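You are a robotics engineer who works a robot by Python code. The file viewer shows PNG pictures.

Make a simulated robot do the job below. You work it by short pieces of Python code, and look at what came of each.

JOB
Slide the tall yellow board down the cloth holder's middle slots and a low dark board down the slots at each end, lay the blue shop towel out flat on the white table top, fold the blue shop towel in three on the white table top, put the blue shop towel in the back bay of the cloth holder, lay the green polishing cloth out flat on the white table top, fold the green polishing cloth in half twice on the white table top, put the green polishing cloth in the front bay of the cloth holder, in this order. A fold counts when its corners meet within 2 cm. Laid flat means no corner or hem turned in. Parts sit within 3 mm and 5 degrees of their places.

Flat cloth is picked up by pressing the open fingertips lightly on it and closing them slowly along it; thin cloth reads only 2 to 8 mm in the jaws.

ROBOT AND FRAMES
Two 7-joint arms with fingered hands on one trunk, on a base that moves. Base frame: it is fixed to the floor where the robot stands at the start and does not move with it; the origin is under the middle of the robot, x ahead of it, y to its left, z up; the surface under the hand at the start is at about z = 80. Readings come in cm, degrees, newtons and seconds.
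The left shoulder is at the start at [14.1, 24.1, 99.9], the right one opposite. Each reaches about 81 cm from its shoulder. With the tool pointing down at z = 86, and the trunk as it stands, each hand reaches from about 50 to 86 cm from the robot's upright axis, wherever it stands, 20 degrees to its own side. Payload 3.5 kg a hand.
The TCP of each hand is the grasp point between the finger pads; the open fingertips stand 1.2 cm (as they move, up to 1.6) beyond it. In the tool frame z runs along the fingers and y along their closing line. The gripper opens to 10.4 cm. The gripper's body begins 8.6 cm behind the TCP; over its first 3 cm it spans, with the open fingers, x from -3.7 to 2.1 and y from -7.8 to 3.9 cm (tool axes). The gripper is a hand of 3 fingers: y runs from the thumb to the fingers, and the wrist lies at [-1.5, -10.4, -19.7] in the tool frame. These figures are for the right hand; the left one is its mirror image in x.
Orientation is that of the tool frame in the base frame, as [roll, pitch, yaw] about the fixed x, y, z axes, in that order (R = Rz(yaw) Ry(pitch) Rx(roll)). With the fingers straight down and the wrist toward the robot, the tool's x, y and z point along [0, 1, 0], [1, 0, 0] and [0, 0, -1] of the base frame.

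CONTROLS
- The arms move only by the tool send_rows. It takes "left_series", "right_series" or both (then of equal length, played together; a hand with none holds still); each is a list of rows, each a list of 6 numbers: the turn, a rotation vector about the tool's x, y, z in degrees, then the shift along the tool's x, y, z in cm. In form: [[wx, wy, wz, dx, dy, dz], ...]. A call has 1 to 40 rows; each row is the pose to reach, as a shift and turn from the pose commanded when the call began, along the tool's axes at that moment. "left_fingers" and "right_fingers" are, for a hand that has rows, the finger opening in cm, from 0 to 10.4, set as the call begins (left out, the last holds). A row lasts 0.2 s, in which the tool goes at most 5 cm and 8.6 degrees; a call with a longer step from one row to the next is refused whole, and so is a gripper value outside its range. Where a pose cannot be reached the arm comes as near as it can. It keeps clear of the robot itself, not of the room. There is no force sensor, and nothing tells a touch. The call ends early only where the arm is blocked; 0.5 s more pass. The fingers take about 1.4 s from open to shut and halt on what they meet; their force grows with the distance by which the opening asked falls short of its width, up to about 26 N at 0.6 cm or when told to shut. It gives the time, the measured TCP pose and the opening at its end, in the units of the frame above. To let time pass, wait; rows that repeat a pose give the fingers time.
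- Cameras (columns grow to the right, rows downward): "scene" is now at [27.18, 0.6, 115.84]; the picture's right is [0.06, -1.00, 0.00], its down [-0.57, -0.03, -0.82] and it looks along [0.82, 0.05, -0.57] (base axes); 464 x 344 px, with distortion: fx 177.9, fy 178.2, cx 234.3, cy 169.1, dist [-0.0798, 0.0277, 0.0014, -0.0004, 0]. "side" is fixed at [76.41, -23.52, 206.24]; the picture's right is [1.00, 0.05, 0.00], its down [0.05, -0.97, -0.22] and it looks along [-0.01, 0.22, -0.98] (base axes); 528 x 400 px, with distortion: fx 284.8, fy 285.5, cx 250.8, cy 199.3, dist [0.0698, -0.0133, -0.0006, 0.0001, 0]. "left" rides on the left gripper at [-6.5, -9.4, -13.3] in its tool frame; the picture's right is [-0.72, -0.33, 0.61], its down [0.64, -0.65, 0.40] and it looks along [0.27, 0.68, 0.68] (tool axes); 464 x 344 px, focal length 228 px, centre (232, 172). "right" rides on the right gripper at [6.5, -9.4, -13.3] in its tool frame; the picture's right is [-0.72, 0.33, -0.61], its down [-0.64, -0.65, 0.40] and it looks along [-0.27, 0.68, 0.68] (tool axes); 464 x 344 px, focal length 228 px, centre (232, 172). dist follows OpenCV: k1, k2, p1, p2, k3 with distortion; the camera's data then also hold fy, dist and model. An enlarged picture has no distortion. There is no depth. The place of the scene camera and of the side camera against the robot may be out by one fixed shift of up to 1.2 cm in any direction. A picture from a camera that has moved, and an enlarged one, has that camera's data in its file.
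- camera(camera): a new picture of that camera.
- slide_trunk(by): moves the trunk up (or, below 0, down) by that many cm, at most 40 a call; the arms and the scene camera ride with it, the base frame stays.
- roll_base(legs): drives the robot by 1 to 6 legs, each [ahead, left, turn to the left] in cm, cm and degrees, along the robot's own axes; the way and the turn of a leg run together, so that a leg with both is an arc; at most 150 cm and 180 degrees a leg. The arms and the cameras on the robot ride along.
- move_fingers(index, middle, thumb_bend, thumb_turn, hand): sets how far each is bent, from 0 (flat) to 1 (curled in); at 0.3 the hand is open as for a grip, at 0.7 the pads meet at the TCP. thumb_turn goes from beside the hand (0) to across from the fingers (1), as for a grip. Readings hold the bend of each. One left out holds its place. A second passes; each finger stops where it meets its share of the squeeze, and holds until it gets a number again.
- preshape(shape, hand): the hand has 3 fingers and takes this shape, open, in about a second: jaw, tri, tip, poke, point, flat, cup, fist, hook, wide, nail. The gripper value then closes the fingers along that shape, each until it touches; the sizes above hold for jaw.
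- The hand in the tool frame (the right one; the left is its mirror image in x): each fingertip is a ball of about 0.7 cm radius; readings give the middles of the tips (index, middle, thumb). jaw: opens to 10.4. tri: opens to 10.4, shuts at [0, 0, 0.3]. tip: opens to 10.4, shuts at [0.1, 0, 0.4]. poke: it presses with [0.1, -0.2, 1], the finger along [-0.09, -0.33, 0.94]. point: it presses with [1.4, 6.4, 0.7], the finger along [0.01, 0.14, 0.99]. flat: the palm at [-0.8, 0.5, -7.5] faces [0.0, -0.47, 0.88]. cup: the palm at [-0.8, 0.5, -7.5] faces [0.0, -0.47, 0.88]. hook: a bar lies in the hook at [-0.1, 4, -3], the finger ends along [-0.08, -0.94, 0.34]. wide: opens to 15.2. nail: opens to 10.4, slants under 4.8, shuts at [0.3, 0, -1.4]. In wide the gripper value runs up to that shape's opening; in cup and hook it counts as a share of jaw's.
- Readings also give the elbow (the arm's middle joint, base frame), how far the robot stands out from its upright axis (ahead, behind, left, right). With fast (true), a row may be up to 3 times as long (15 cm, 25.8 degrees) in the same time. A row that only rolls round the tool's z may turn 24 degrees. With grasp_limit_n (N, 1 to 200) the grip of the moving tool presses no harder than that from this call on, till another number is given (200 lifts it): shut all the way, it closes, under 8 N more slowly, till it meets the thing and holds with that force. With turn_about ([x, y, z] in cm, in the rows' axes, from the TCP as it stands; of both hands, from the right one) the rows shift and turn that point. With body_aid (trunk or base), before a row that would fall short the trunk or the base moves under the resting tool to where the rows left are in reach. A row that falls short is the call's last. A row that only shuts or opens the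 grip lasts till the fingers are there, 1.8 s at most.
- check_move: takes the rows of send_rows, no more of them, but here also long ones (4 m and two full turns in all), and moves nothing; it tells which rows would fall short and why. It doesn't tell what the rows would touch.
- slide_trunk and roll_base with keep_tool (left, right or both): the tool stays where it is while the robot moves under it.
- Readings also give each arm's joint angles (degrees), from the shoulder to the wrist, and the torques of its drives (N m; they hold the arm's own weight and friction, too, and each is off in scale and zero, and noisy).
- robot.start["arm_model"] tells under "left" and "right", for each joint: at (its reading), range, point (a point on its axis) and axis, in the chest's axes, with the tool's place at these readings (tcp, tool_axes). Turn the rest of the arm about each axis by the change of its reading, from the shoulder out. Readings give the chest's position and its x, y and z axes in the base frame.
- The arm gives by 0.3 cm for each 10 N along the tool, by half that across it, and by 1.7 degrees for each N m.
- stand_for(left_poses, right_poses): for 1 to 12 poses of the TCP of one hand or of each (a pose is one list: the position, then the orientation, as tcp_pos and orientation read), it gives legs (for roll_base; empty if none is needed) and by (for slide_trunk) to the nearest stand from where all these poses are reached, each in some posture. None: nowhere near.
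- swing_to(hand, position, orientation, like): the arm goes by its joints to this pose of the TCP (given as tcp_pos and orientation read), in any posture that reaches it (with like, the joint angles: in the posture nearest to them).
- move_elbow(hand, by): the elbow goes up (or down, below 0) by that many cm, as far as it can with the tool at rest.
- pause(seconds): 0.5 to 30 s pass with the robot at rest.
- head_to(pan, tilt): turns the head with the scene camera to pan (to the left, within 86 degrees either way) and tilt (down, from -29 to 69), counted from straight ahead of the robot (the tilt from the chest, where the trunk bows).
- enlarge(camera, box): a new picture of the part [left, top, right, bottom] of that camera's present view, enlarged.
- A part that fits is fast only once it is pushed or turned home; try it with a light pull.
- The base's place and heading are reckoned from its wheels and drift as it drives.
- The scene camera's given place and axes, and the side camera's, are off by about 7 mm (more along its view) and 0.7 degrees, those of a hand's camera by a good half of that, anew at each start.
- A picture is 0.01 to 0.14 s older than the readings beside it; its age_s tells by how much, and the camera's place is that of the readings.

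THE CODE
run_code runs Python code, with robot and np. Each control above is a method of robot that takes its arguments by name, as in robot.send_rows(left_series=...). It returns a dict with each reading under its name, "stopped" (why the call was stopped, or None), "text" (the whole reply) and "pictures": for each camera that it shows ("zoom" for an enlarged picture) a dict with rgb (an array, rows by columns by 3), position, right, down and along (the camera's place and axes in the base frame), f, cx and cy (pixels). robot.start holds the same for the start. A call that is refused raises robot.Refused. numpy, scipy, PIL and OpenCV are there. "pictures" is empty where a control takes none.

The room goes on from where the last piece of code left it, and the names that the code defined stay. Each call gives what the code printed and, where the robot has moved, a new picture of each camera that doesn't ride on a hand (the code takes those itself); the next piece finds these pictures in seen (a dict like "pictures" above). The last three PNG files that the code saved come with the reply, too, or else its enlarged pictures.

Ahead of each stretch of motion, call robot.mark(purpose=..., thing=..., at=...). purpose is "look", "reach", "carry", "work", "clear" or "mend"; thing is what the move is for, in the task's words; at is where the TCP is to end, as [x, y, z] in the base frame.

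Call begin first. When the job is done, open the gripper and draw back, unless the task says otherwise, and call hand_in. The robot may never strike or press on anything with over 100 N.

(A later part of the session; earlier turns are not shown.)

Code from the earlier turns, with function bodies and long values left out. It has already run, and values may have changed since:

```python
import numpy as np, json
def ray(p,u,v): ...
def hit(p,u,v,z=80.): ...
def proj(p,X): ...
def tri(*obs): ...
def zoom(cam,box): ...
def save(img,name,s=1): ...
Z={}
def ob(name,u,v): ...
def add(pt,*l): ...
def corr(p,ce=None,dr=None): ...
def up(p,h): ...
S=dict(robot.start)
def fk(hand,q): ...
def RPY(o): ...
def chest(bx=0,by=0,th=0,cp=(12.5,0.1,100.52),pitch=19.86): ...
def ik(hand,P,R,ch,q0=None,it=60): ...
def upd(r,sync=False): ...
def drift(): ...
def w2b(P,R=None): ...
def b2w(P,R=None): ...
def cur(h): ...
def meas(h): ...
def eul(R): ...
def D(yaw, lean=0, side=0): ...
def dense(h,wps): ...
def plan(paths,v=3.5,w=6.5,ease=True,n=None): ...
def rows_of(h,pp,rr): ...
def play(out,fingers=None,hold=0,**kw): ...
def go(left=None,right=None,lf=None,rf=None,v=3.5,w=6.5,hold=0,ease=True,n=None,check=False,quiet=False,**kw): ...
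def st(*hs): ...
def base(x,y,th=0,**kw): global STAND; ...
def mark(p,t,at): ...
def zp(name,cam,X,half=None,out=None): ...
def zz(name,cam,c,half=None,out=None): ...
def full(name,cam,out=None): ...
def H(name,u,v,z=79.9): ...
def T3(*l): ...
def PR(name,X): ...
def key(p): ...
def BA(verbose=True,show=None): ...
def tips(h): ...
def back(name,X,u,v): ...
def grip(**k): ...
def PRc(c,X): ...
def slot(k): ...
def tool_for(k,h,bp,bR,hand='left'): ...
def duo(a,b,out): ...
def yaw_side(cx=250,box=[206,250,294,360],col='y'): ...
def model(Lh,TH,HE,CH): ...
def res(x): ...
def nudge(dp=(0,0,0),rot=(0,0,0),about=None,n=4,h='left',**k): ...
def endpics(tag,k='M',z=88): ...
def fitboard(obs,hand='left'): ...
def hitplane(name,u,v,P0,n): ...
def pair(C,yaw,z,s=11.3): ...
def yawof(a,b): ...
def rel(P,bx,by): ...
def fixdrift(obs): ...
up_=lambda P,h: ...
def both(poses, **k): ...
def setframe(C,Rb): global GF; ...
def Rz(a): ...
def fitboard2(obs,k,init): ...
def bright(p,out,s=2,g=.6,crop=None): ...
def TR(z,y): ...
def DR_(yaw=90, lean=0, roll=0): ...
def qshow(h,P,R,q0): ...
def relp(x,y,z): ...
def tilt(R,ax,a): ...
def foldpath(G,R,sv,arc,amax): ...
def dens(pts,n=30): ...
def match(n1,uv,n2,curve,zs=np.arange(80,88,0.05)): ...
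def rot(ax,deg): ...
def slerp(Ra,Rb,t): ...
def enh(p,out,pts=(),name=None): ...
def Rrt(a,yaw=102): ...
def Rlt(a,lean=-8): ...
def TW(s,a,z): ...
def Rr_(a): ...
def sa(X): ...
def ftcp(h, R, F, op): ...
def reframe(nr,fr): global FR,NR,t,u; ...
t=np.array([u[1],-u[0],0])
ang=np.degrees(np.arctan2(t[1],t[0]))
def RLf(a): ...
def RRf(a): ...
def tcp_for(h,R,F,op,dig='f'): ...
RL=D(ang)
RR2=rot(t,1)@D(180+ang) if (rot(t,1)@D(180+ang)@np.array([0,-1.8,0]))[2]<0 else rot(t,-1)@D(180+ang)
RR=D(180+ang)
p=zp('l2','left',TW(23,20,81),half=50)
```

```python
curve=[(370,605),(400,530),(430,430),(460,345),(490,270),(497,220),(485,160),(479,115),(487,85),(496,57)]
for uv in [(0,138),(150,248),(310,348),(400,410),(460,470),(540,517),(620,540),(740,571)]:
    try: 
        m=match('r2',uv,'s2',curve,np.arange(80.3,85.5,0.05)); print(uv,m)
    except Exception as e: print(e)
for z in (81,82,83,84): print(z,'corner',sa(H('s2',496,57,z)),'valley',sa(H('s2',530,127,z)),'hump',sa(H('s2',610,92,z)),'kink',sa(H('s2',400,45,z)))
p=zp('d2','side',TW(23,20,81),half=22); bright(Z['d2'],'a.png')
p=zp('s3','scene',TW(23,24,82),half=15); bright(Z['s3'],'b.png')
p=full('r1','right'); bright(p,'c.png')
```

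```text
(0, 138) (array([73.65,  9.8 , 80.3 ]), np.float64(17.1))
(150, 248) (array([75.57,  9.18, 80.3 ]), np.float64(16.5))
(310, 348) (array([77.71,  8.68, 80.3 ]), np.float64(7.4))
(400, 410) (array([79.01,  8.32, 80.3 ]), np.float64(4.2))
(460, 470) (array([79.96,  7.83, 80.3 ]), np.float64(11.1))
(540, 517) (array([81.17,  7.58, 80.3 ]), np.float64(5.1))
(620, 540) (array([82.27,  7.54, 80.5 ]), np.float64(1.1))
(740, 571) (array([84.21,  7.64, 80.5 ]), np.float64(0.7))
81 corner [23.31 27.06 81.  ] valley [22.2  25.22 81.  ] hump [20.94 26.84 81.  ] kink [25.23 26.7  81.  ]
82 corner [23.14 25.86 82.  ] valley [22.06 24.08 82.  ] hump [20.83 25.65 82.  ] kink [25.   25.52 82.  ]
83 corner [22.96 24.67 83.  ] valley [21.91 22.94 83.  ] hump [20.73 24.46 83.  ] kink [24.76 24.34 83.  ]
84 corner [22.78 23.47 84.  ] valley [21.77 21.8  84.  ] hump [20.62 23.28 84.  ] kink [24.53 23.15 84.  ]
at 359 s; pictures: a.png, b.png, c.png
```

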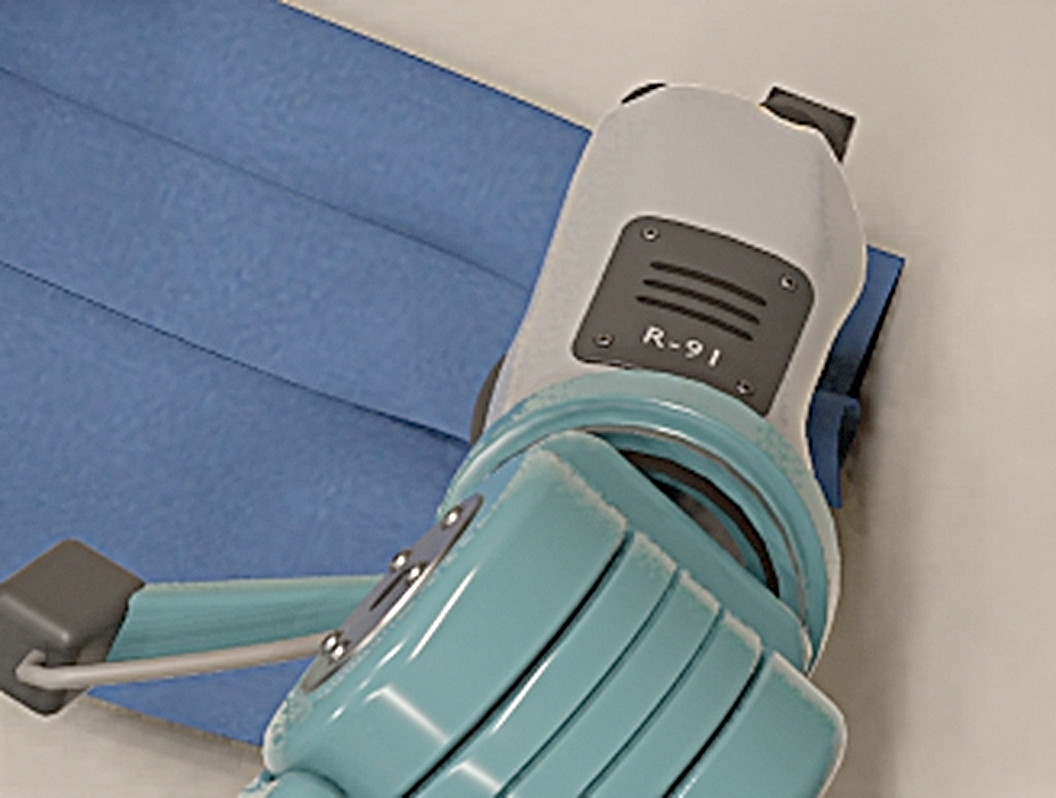

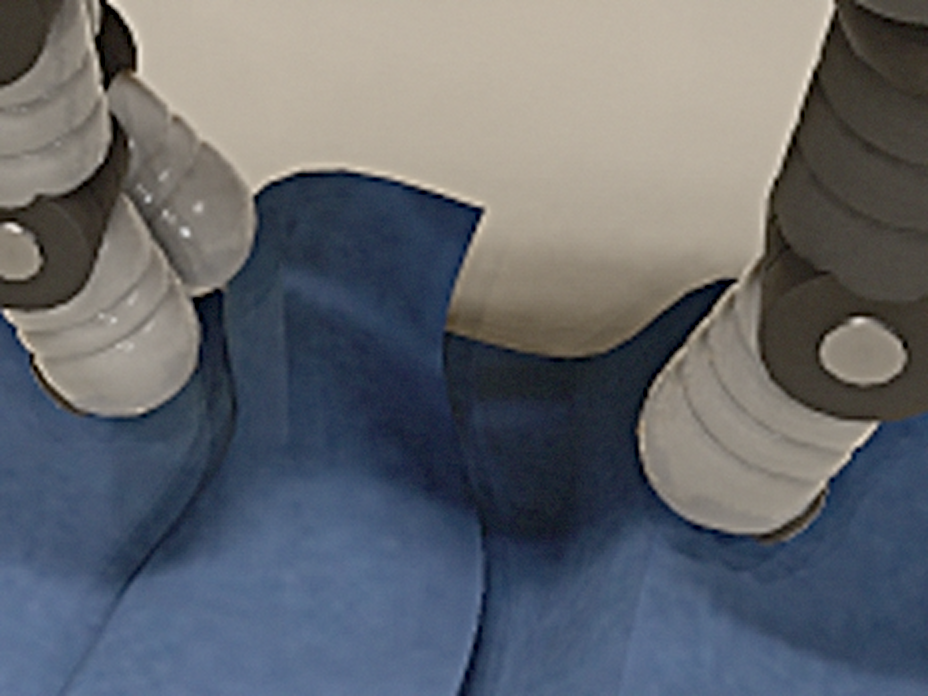

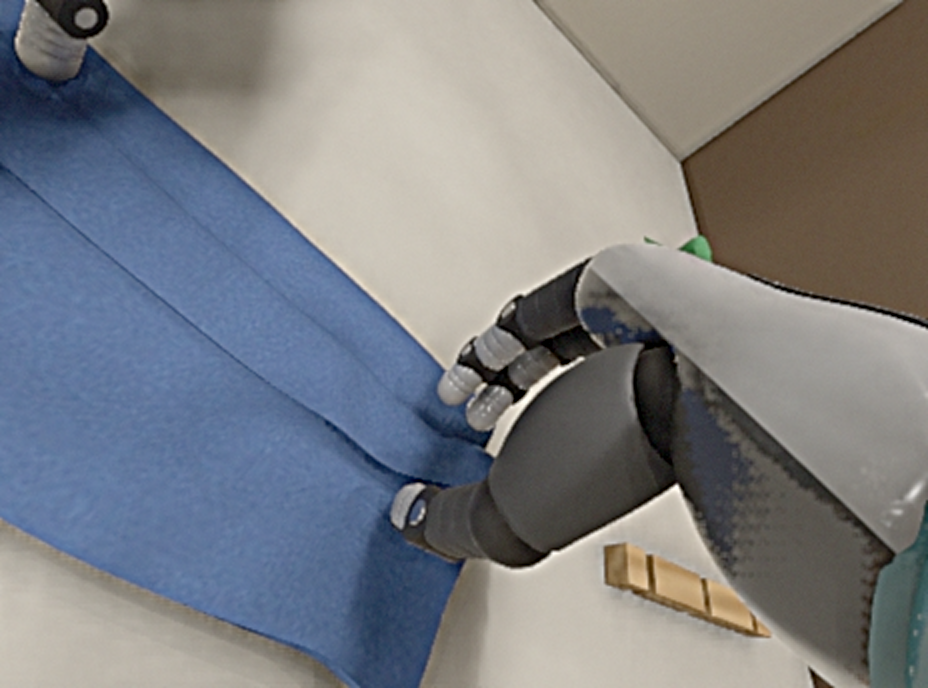

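```python
print(Z['d2']['rgb'].shape)
for uv in [(842,505),(858,402),(903,260)]:
    print([sa(H('d2',*uv,z)) for z in (81,82,83)])
X=T3(('s3',485,208),('d2',842,505)); print(X); 
for z in (81,82,82.5,83): print(z,sa(H('s3',485,208,z)),sa(H('s3',445,340,z)),sa(H('s3',484,520,z)),sa(H('s3',570,358,z)))
print('thumb px',PR('s3',tips('right')[2]),'idx',PR('s3',tips('right')[0]),'mid',PR('s3',tips('right')[1]))
for uv in [(0,138),(150,248),(310,348),(400,410),(460,470),(540,517),(620,540),(740,571)]:
    print(uv,[sa(H('r2',*uv,z)) for z in (81,82)])
```

```text
(399, 528, 3)
[array([23.38, 26.02, 81.  ]), array([23.12, 26.04, 82.  ]), array([22.86, 26.05, 83.  ])]
[array([25.37, 25.62, 81.  ]), array([25.1 , 25.64, 82.  ]), array([24.82, 25.66, 83.  ])]
[array([28.29, 25.47, 81.  ]), array([27.99, 25.49, 82.  ]), array([27.69, 25.51, 83.  ])]
(array([85.17,  7.4 , 81.9 ]), [0.010382329178899051, 0.010382329178909662])
81 [23.29 27.1  81.  ] [23.19 25.1  81.  ] [22.3  22.86 81.  ] [22.05 25.28 81.  ]
82 [23.11 25.91 82.  ] [23.02 23.96 82.  ] [22.15 21.79 82.  ] [21.91 24.14 82.  ]
82.5 [23.02 25.31 82.5 ] [22.93 23.39 82.5 ] [22.08 21.25 82.5 ] [21.84 23.57 82.5 ]
83 [22.93 24.71 83.  ] [22.85 22.82 83.  ] [22.   20.72 83.  ] [21.77 23.   83.  ]
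thumb px [[754.35 430.73]] idx [[133.73 324.75]] mid [[201.17 225.02]]
(0, 138) [array([21.5, 14.4, 81. ]), array([21.  , 14.48, 82.  ])]
(150, 248) [array([21.51, 16.33, 81.  ]), array([21.01, 16.3 , 82.  ])]
(310, 348) [array([21.69, 18.43, 81.  ]), array([21.18, 18.26, 82.  ])]
(400, 410) [array([21.74, 19.72, 81.  ]), array([21.23, 19.48, 82.  ])]
(460, 470) [array([21.58, 20.73, 81.  ]), array([21.08, 20.42, 82.  ])]
(540, 517) [array([21.71, 21.91, 81.  ]), array([21.2 , 21.53, 82.  ])]
(620, 540) [array([22.11, 23.01, 81.  ]), array([21.57, 22.56, 82.  ])]
(740, 571) [array([22.79, 24.77, 81.  ]), array([22.21, 24.22, 82.  ])]
at 359 s; pictures: none, as the robot has not moved
```

```python
RT=rot(t,18)@D(180+ang); op=8.0
def th(s,a,z,R=None): 
    R=RT if R is None else R
    return (tcp_for('right',R,TW(s,a,z),op,'t'),R)
wp=[th(20.3,24,84,slerp(RR,RT,.6)),th(21.4,25.2,83.2),th(21.8,25.2,81.5),th(23.2,25.1,81.25),th(24.0,25.0,81.35)]
r=go(right=wp+[th(27.5,24.5,81.2)],check=True)
mark('mend','blue shop towel',wp[-1][0])
r=go(right=wp,rf=op,v=1.1,w=6)
print([sa(x) for x in tips('right')])
p=zp('s3','scene',TW(23,23,82),half=22); bright(Z['s3'],'a.png')
p=zp('r2','right',TW(23,22,81),half=70); enh(Z['r2'],'b.png')
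p=zp('l2','left',TW(23,20,81),half=50); enh(Z['l2'],'c.png')
```

```text
check 6 every row is in reach
right fingertips at the last pose, as now bent (base frame): [[85.6, 20.8, 83.3], [87.2, 20.2, 83.3], [84.7, 15.9, 81.8]]
right t 361.8 [85.81 12.67 83.11] [162.4  -0.1 161.9] err [-0.03 -0.14  0.03] [-0.35  0.22 -0.03] w 8.16 q [ 98  22 -71  68 105 -52 -38] elb [ 60. -18.  96.]
[array([32.92, 24.36, 84.13]), array([32.93, 26.16, 84.19]), array([23.82, 24.99, 81.43])]
at 362 s; pictures: scene, side, a.png, b.png, c.png
```

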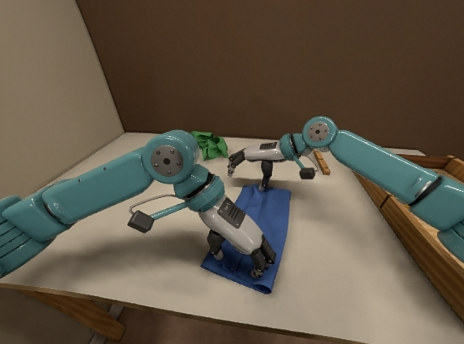

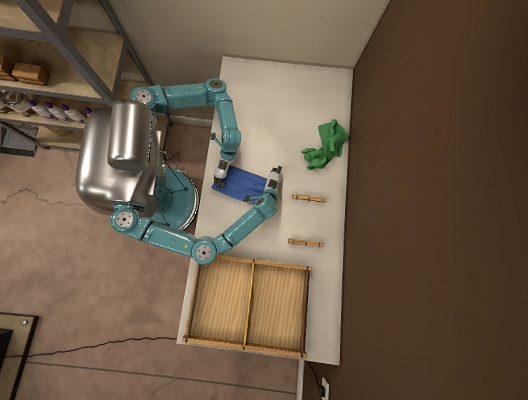

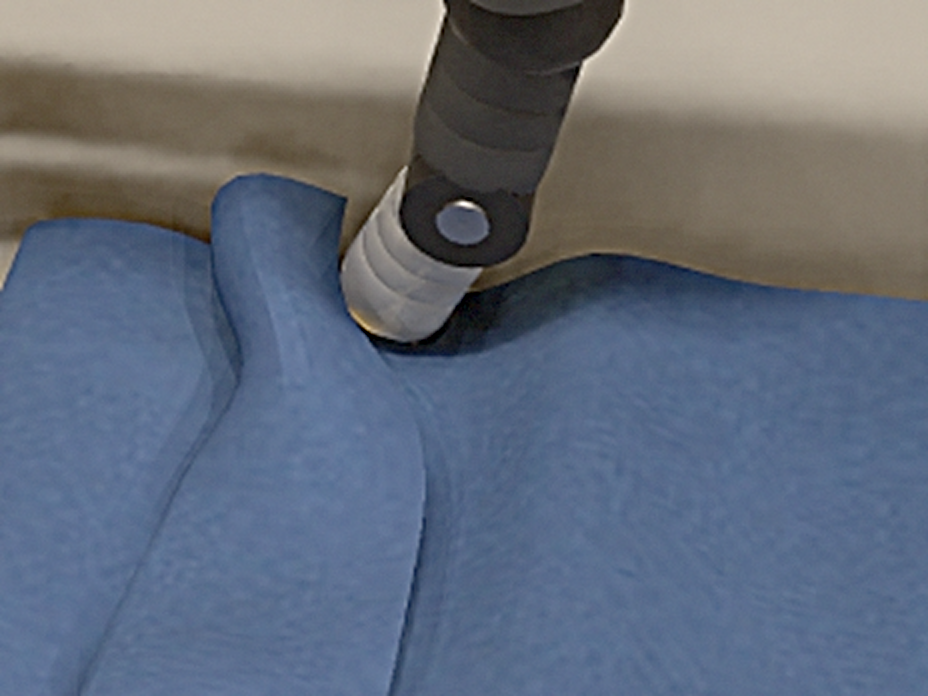

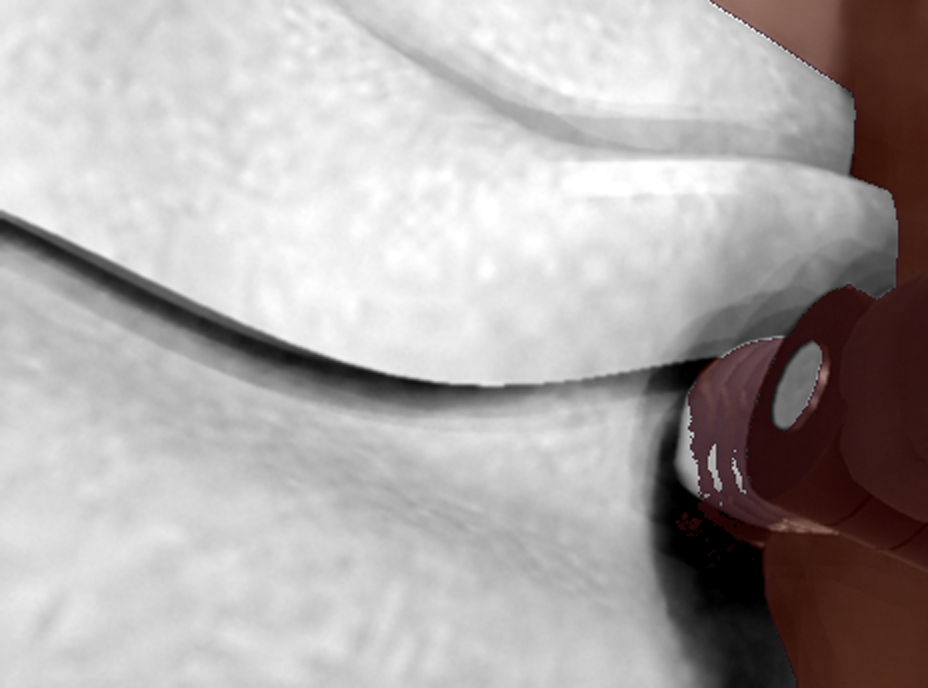

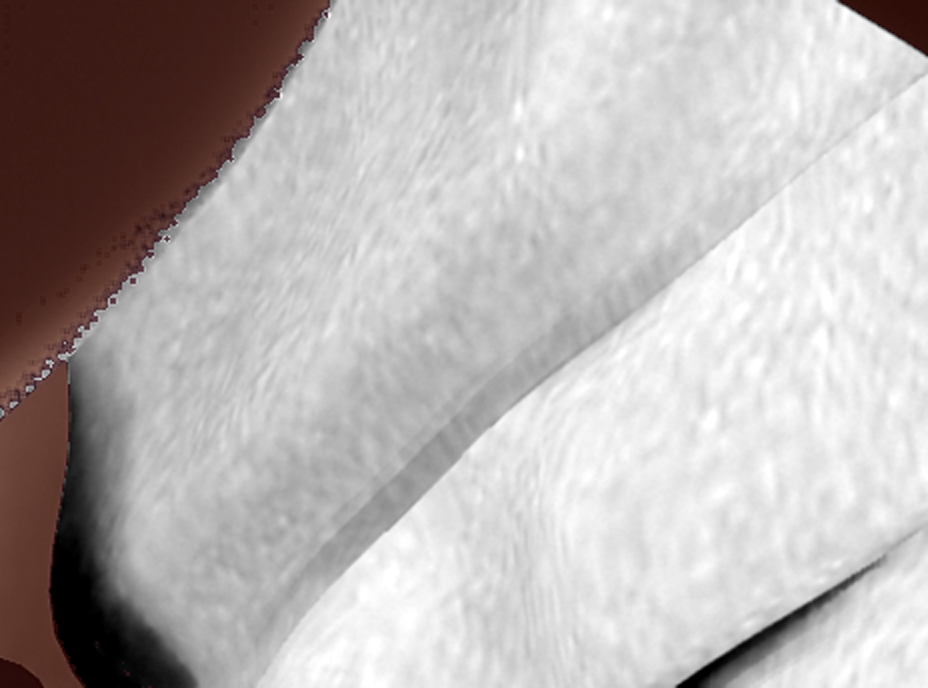

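```python
wp=[th(25.0,25.0,81.6),th(26.0,24.9,82.0)]
mark('mend','blue shop towel',wp[-1][0])
r=go(right=wp,v=0.9,ease=False)
print([sa(x) for x in tips('right')])
p=zp('s3','scene',TW(24,23,82),half=22); bright(Z['s3'],'a.png')
p=zp('r2','right',TW(25,22,81),half=70); enh(Z['r2'],'b.png')
```

```text
right t 363.0 [86.39 14.75 83.7 ] [162.4  -0.1 161.9] err [ 0.02  0.01 -0.03] [-0.35  0.22 -0.03] w 8.16 q [ 99  18 -71  64 104 -53 -37] elb [ 60. -16.  96.]
[array([35.08, 24.27, 84.72]), array([35.09, 26.07, 84.78]), array([25.98, 24.9 , 82.02])]
at 363 s; pictures: scene, side, a.png, b.png
```

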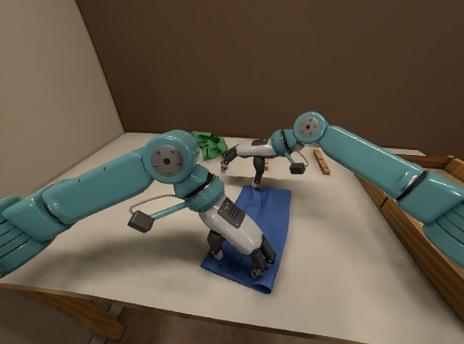

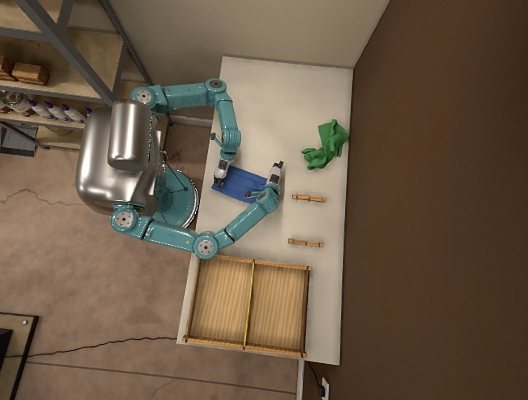

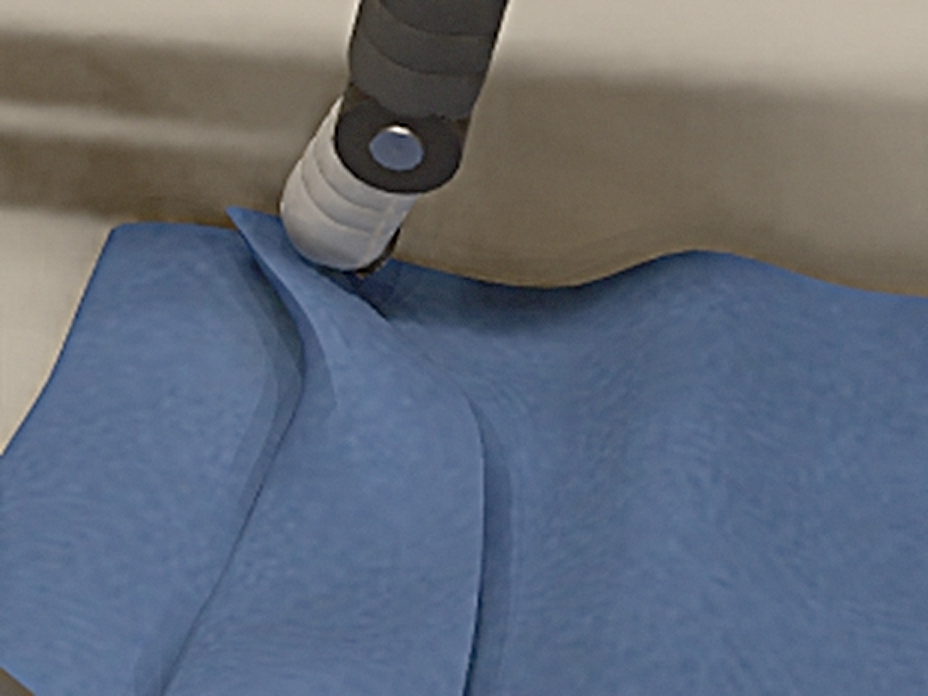

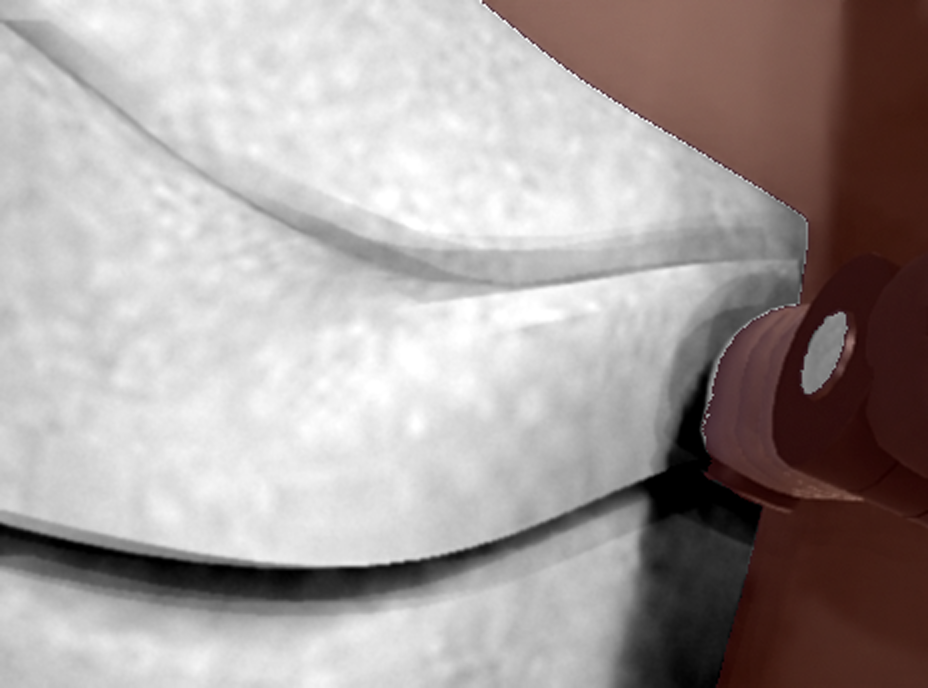

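```python
curve=[(466,695),(478,600),(483,520),(483,440),(470,398),(420,345),(380,315),(345,285)]
for uv in [(0,523),(150,553),(330,567),(450,553),(560,515),(660,470)]:
    m=match('r2',uv,'s3',curve,np.arange(80.3,85.5,0.05)); print(uv,sa(m[0]),m[1])
kc=[(165,690),(240,530),(300,400),(303,330),(270,270),(230,210)]
for uv in [(30,45),(150,140),(300,228),(430,278),(520,286),(650,265),(797,260)]:
    m=match('r2',uv,'s3',kc,np.arange(80.3,85.5,0.05)); print('kink',uv,sa(m[0]),m[1])
p=full('r1','right'); enh(p,'a.png')
p=zp('d2','side',TW(23,18,81),half=24); bright(Z['d2'],'b.png')
p=zp('l2','left',TW(23,16,81),half=80); enh(Z['l2'],'c.png')
```

```text
(0, 523) [22.57 19.75 80.3 ] 23.4
(150, 553) [22.84 20.77 80.3 ] 17.0
(330, 567) [23.33 22.05 80.3 ] 1.5
(450, 553) [23.64 22.77 80.75] 1.0
(560, 515) [24.31 23.52 80.8 ] 0.9
(660, 470) [25.25 24.39 80.55] 0.5
kink (30, 45) [25.61 17.62 80.3 ] 37.2
kink (150, 140) [25.48 18.88 80.3 ] 46.5
kink (300, 228) [25.52 20.37 80.3 ] 40.5
kink (430, 278) [25.78 21.63 80.3 ] 20.0
kink (520, 286) [25.96 22.34 80.65] 1.4
kink (650, 265) [26.32 23.15 81.45] 0.5
kink (797, 260) [27.49 24.75 81.25] 1.5
at 363 s; pictures: a.png, b.png, c.png
```

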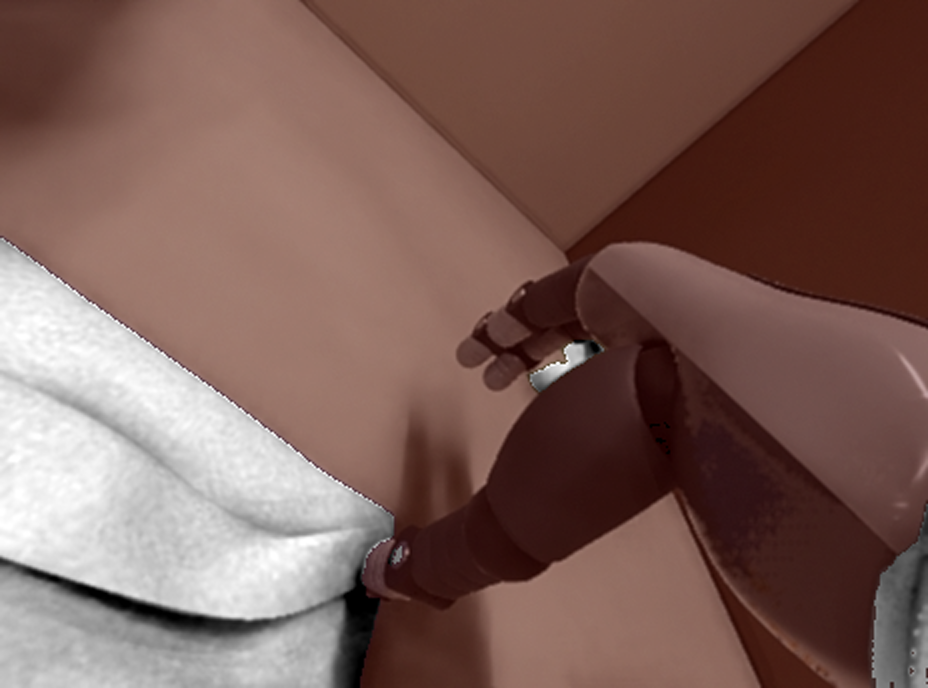

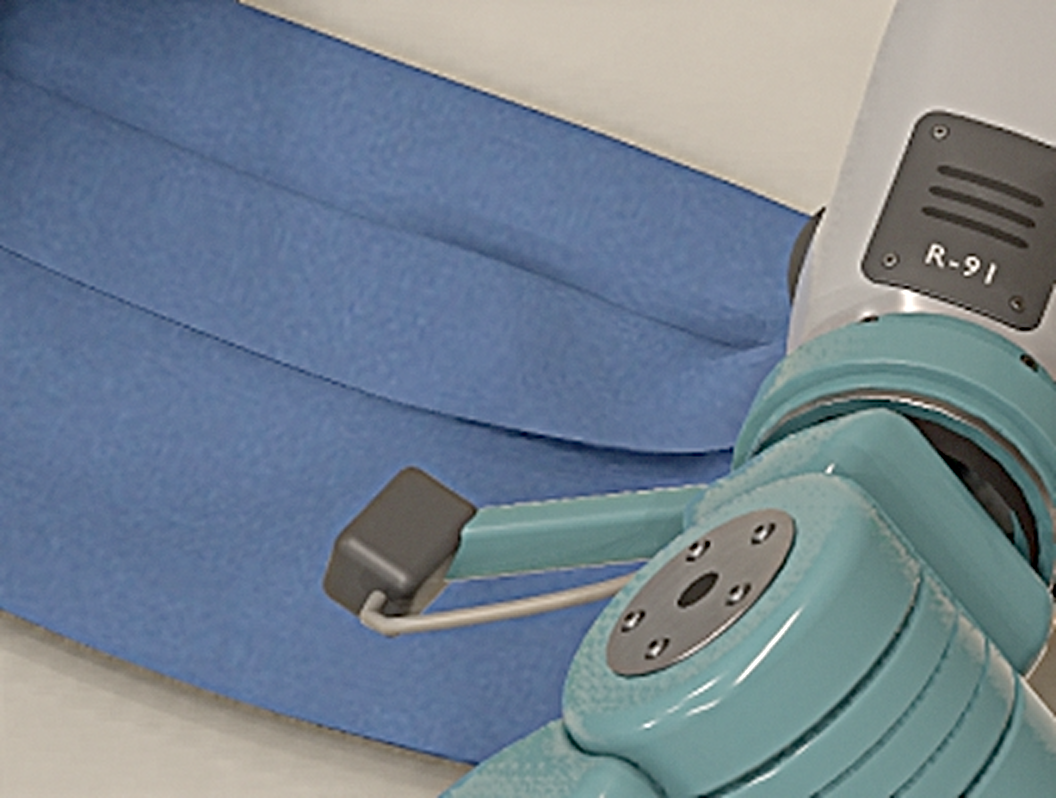

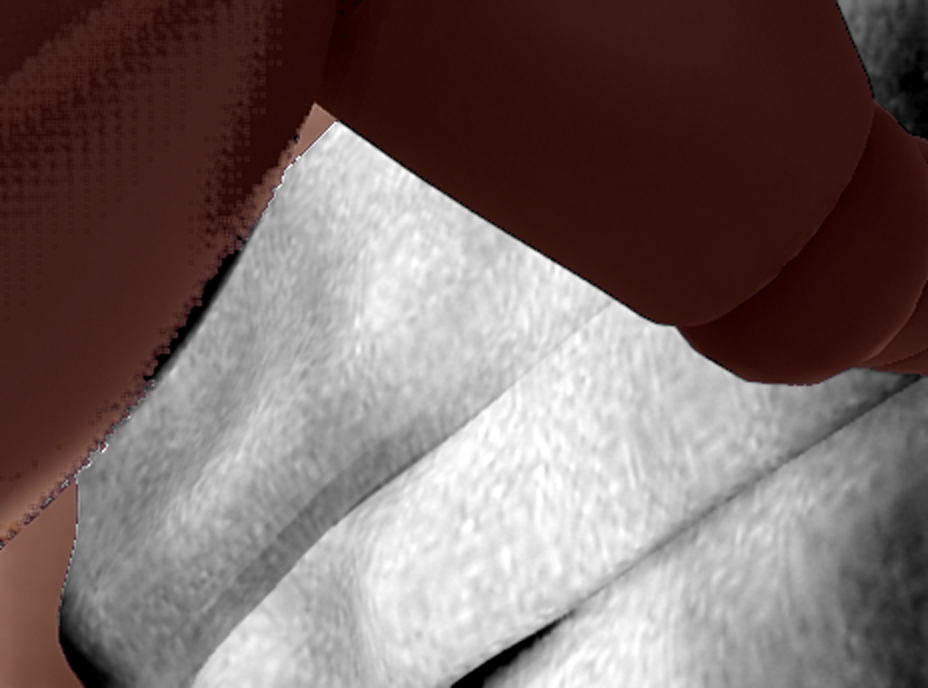

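```python
dc=[(0,247),(200,333),(400,404),(520,432),(600,447),(660,452),(730,448)]
for uv in dc: print(uv,sa(H('d2',*uv,81)))
for uv in [(0,557),(80,585),(150,608),(210,619),(260,620),(320,603),(358,590)]:
    print('r1',uv,[sa(H('r1',*uv,z)) for z in (81,82)])
for uv in [(466,695),(478,600),(483,520),(483,440),(470,398),(420,345),(380,315)]:
    print('s3',uv,[sa(H('s3',*uv,z)) for z in (81,82)])
for uv in [(200,670),(260,605),(330,528),(420,457),(520,375),(610,302)]:
    print('l2',uv,[sa(H('l2',*uv,z)) for z in (81,82)])
print(PR('s3',tips('right')[2]), sa(H('s3',337,215,82.02)))
for uv in [(0,610),(250,700),(480,765),(240,3),(810,215)]: print('edge',uv,sa(H('d2',*uv,80.6)))
```

```text
(0, 247) [22.37  6.5  81.  ]
(200, 333) [22.13 11.03 81.  ]
(400, 404) [22.18 15.43 81.  ]
(520, 432) [22.5  17.94 81.  ]
(600, 447) [22.79 19.59 81.  ]
(660, 452) [23.13 20.78 81.  ]
(730, 448) [23.72 22.09 81.  ]
r1 (0, 557) [array([21.86, 16.74, 81.  ]), array([21.51, 16.86, 82.  ])]
r1 (80, 585) [array([22.06, 18.23, 81.  ]), array([21.69, 18.23, 82.  ])]
r1 (150, 608) [array([22.27, 19.69, 81.  ]), array([21.89, 19.57, 82.  ])]
r1 (210, 619) [array([22.64, 20.98, 81.  ]), array([22.22, 20.76, 82.  ])]
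r1 (260, 620) [array([23.13, 22.09, 81.  ]), array([22.68, 21.79, 82.  ])]
r1 (320, 603) [array([24.24, 23.44, 81.  ]), array([23.7 , 23.03, 82.  ])]
r1 (358, 590) [array([25.13, 24.44, 81.  ]), array([24.52, 23.95, 82.  ])]
s3 (466, 695) [array([22.55, 17.88, 81.  ]), array([22.4 , 16.95, 82.  ])]
s3 (478, 600) [array([22.81, 19.43, 81.  ]), array([22.65, 18.46, 82.  ])]
s3 (483, 520) [array([23.09, 20.79, 81.  ]), array([22.92, 19.78, 82.  ])]
s3 (483, 440) [array([23.46, 22.19, 81.  ]), array([23.27, 21.13, 82.  ])]
s3 (470, 398) [array([23.81, 22.89, 81.  ]), array([23.62, 21.81, 82.  ])]
s3 (420, 345) [array([24.69, 23.64, 81.  ]), array([24.47, 22.54, 82.  ])]
s3 (380, 315) [array([25.34, 24.01, 81.  ]), array([25.1 , 22.91, 82.  ])]
l2 (200, 670) [array([23.19, 23.67, 81.  ]), array([23.85, 21.73, 82.  ])]
l2 (260, 605) [array([22.92, 21.84, 81.  ]), array([23.59, 20.03, 82.  ])]
l2 (330, 528) [array([22.59, 19.77, 81.  ]), array([23.28, 18.11, 82.  ])]
l2 (420, 457) [array([22.61, 17.21, 81.  ]), array([23.31, 15.73, 82.  ])]
l2 (520, 375) [array([22.59, 14.55, 81.  ]), array([23.29, 13.26, 82.  ])]
l2 (610, 302) [array([22.59, 12.3 , 81.  ]), array([23.28, 11.17, 82.  ])]
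[[357.65 205.23]] [26.18 24.6  82.02]
edge (0, 610) [15.28  9.29 80.6 ]
edge (250, 700) [15.35 14.76 80.6 ]
edge (480, 765) [15.75 19.63 80.6 ]
edge (240, 3) [29.2   9.15 80.6 ]
edge (810, 215) [29.12 21.9  80.6 ]
at 363 s; pictures: none, as the robot has not moved
```

```python
wp=[th(25.6,24.7,83.3),th(23,22.8,83.9),th(20.8,21.3,83.0)]
mark('mend','blue shop towel',wp[-1][0])
r=go(right=wp,v=1.8)
print([sa(x) for x in tips('right')])
p=zp('s3','scene',TW(24,22,82),half=22); bright(Z['s3'],'a.png')
p=zp('r2','right',TW(24,21,81),half=70); enh(Z['r2'],'b.png')
p=zp('l2','left',TW(24,20,81),half=50); enh(Z['l2'],'c.png')
```

```text
right t 364.6 [81.16 11.1  84.86] [162.3  -0.1 161.9] err [-0.18  0.19  0.13] [-0.25  0.19 -0.03] w 8.16 q [ 99  32 -73  85 102 -50 -27] elb [ 58. -23.  96.]
[array([29.99, 20.43, 85.89]), array([30.  , 22.23, 85.94]), array([20.89, 21.06, 83.18])]
at 365 s; pictures: scene, side, a.png, b.png, c.png
```

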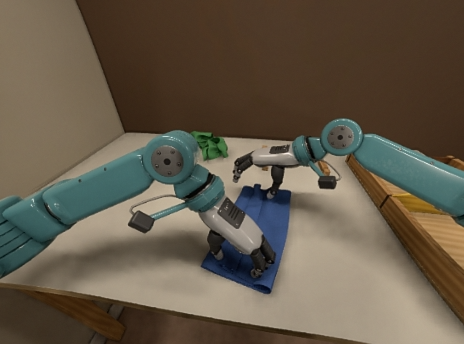

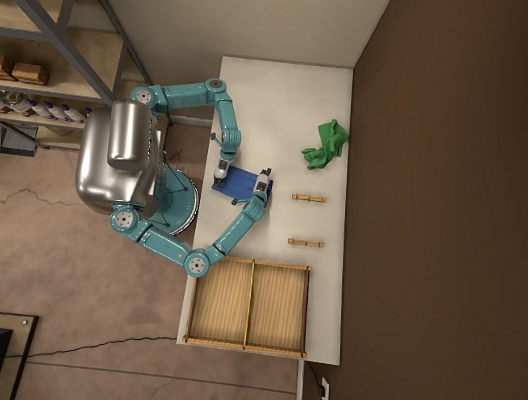

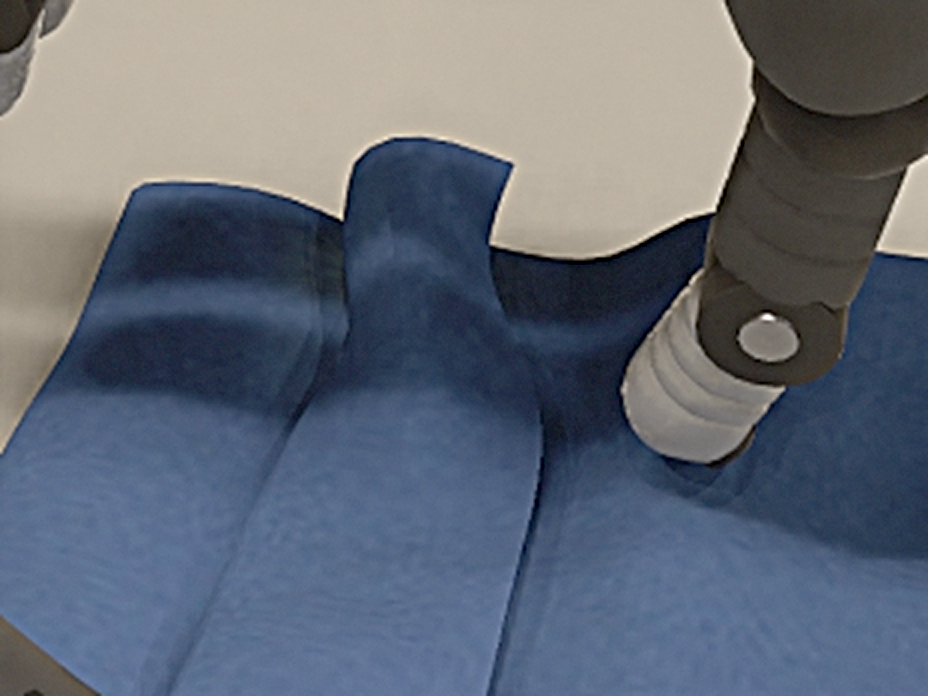

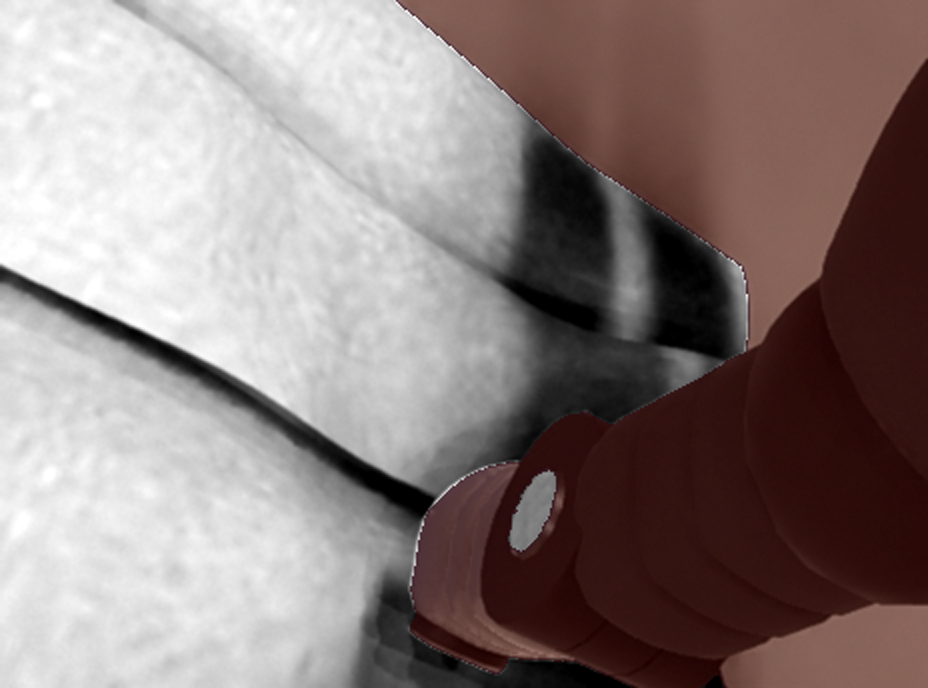

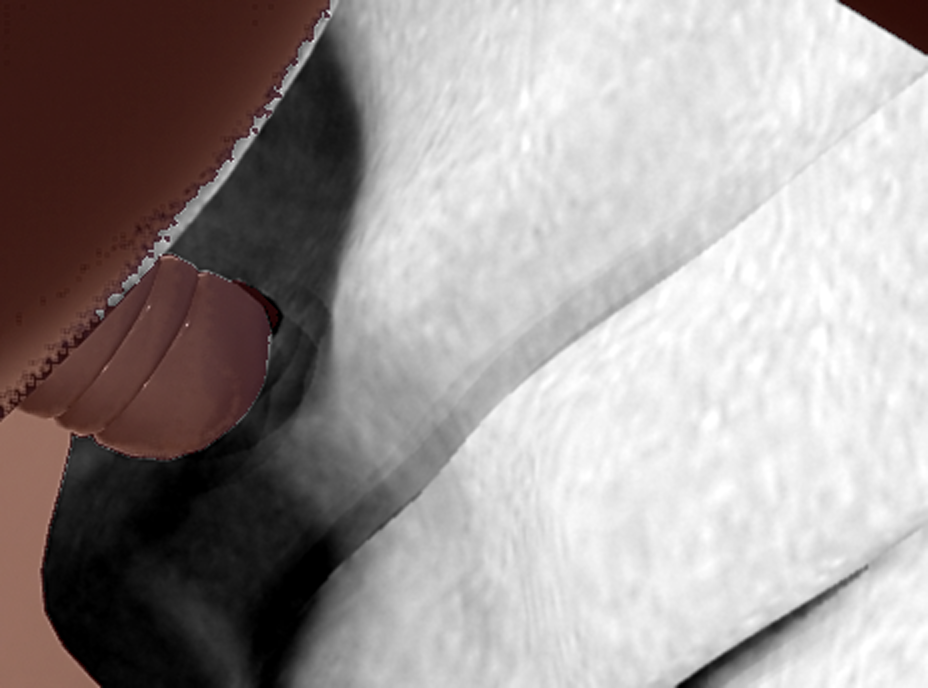

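```python
RT0=RT; RT=rot(t,27)@D(180+ang); op=4.5
wp=[th(21.0,24.8,83.4,slerp(RT0,RT,.7)),th(21.6,26.1,81.7),th(22.6,26.1,80.95),th(23.6,25.7,81.05)]
r=go(right=wp+[th(27.5,24.5,81.2)],check=True)
mark('mend','blue shop towel',wp[-1][0])
r=go(right=wp,rf=op,v=1.1,w=5)
print([sa(x) for x in tips('right')])
p=zp('s3','scene',TW(24,24,82),half=18); bright(Z['s3'],'a.png')
p=zp('r2','right',TW(24,24,81),half=60); enh(Z['r2'],'b.png')
p=zp('l2','left',TW(24,24,81),half=40); enh(Z['l2'],'c.png')
```

```text
check 5 every row is in reach
right fingertips at the last pose, as now bent (base frame): [[85.6, 20.8, 84.6], [87.3, 20.3, 84.6], [83.7, 12.5, 80.4]]
right t 367.0 [85.85 10.39 82.74] [153.4   0.  162.1] err [ 0.05 -0.02  0.07] [-0.38  0.12  0.17] w 4.49 q [ 90  28 -64  72 110 -49 -47] elb [ 58. -21.  92.]
[array([29.01, 25.13, 83.65]), array([29.08, 26.85, 83.63]), array([23.61, 25.82, 81.12])]
at 367 s; pictures: scene, side, a.png, b.png, c.png
```

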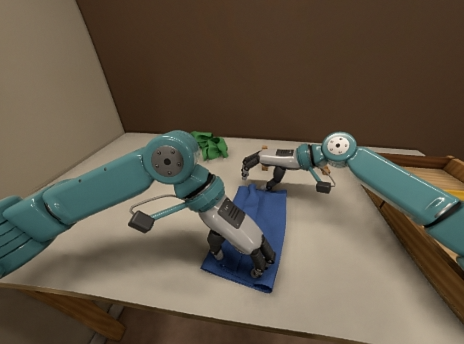

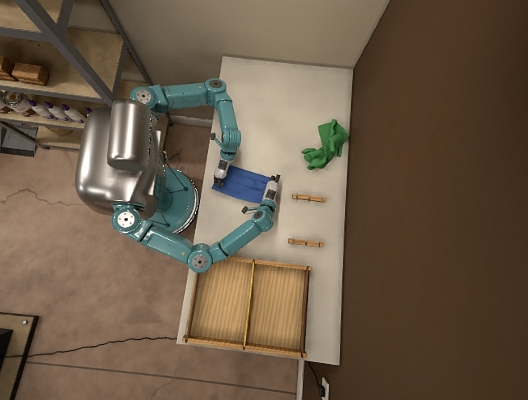

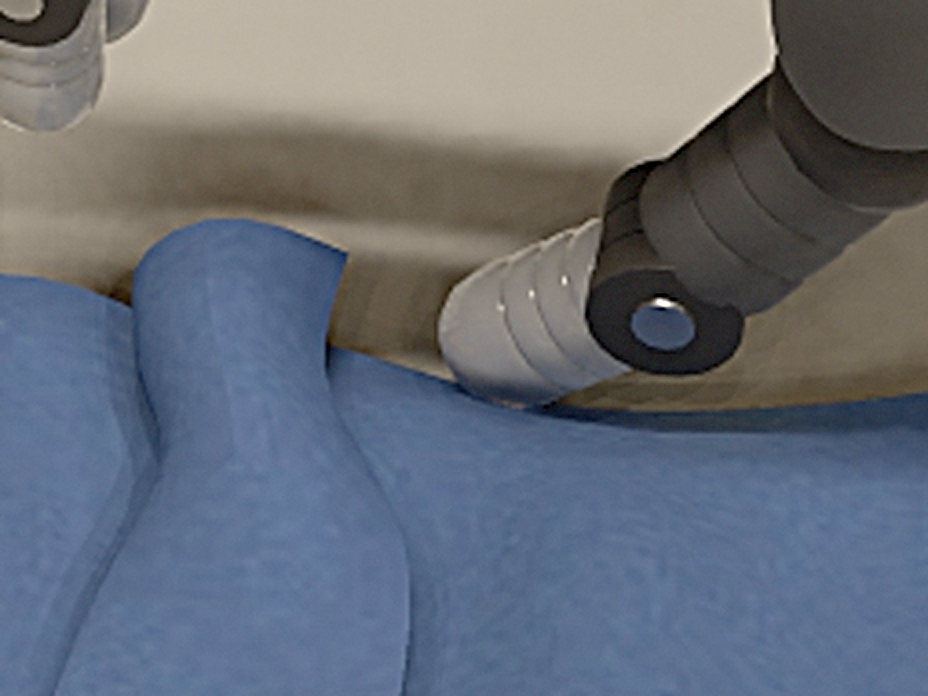

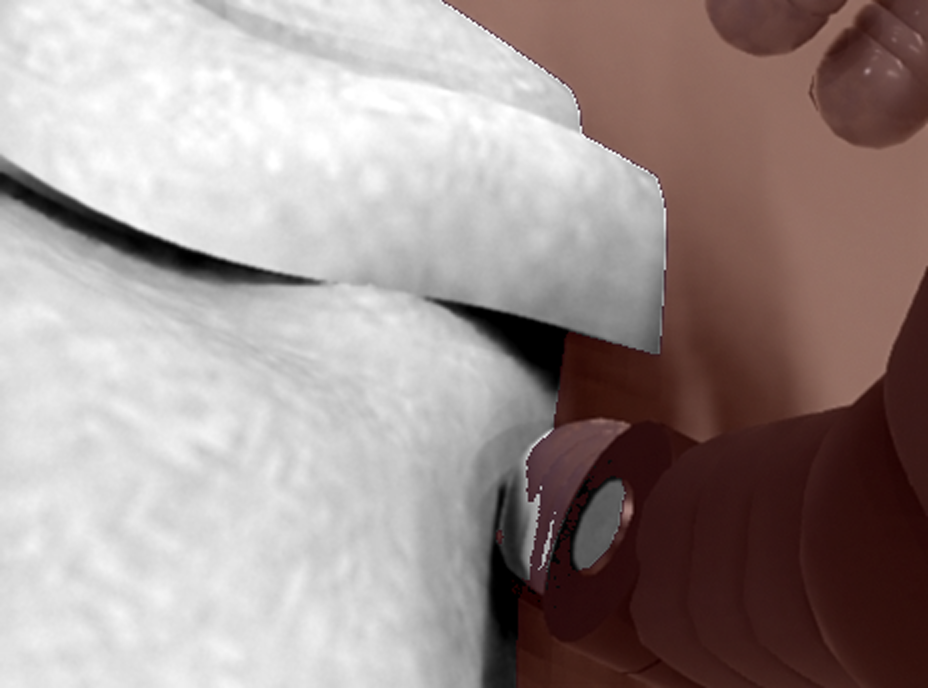

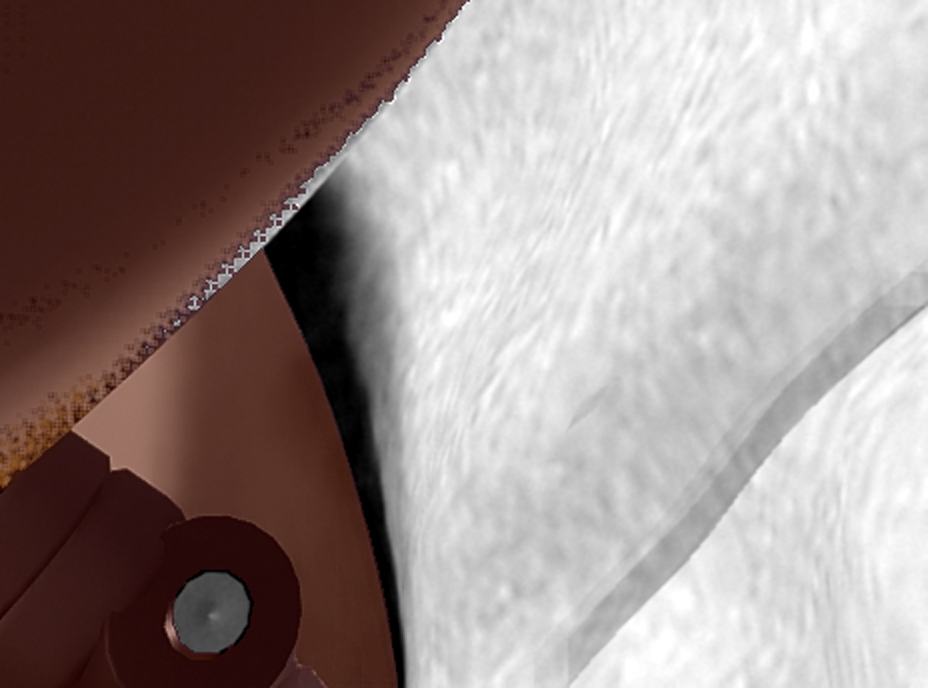

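```python
X=T3(('s3',347,255),('r2',660,353)); print(X,sa(X[0]))
X=T3(('s3',215,220),('r2',660,180)); print('arch',X,sa(X[0]))
print('thumb',PR('s3',tips('right')[2]),PR('r2',tips('right')[2]))
for z in (80.8,81.2,81.6): print(z,sa(H('r2',565,335,z)),sa(H('r2',555,425,z)),sa(H('r2',518,640,z)),sa(H('s3',332,347,z)),sa(H('s3',450,382,z)))
p=zp('d2','side',TW(23,18,81),half=24); bright(Z['d2'],'a.png')
p=zp('s4','scene',TW(22,16,81),half=45); enh(Z['s4'],'b.png')
p=full('r1','right'); bright(p,'c.png')
print(S['right_elbow'] if 'right_elbow' in S else [k for k in S])
```

```text
(array([86.16,  9.88, 80.97]), [0.054660573614604885, 0.0546605736146096]) [25.81 26.21 80.97]
arch (array([85.76, 11.43, 81.74]), [0.05281668230670152, 0.05281668230669416]) [27.16 25.35 81.74]
thumb [[529.67 317.53]] [[624.56 481.77]]
80.8 [25.26 25.11 80.8 ] [24.08 25.19 80.8 ] [21.72 25.24 80.8 ] [25.6  24.89 80.8 ] [24.23 24.81 80.8 ]
81.2 [24.69 24.86 81.2 ] [23.57 24.94 81.2 ] [21.3  24.99 81.2 ] [25.5  24.44 81.2 ] [24.15 24.36 81.2 ]
81.6 [24.12 24.61 81.6 ] [23.05 24.68 81.6 ] [20.88 24.73 81.6 ] [25.4  23.99 81.6 ] [24.07 23.91 81.6 ]
[57.93, -20.9, 92.14]
at 367 s; pictures: a.png, b.png, c.png
```

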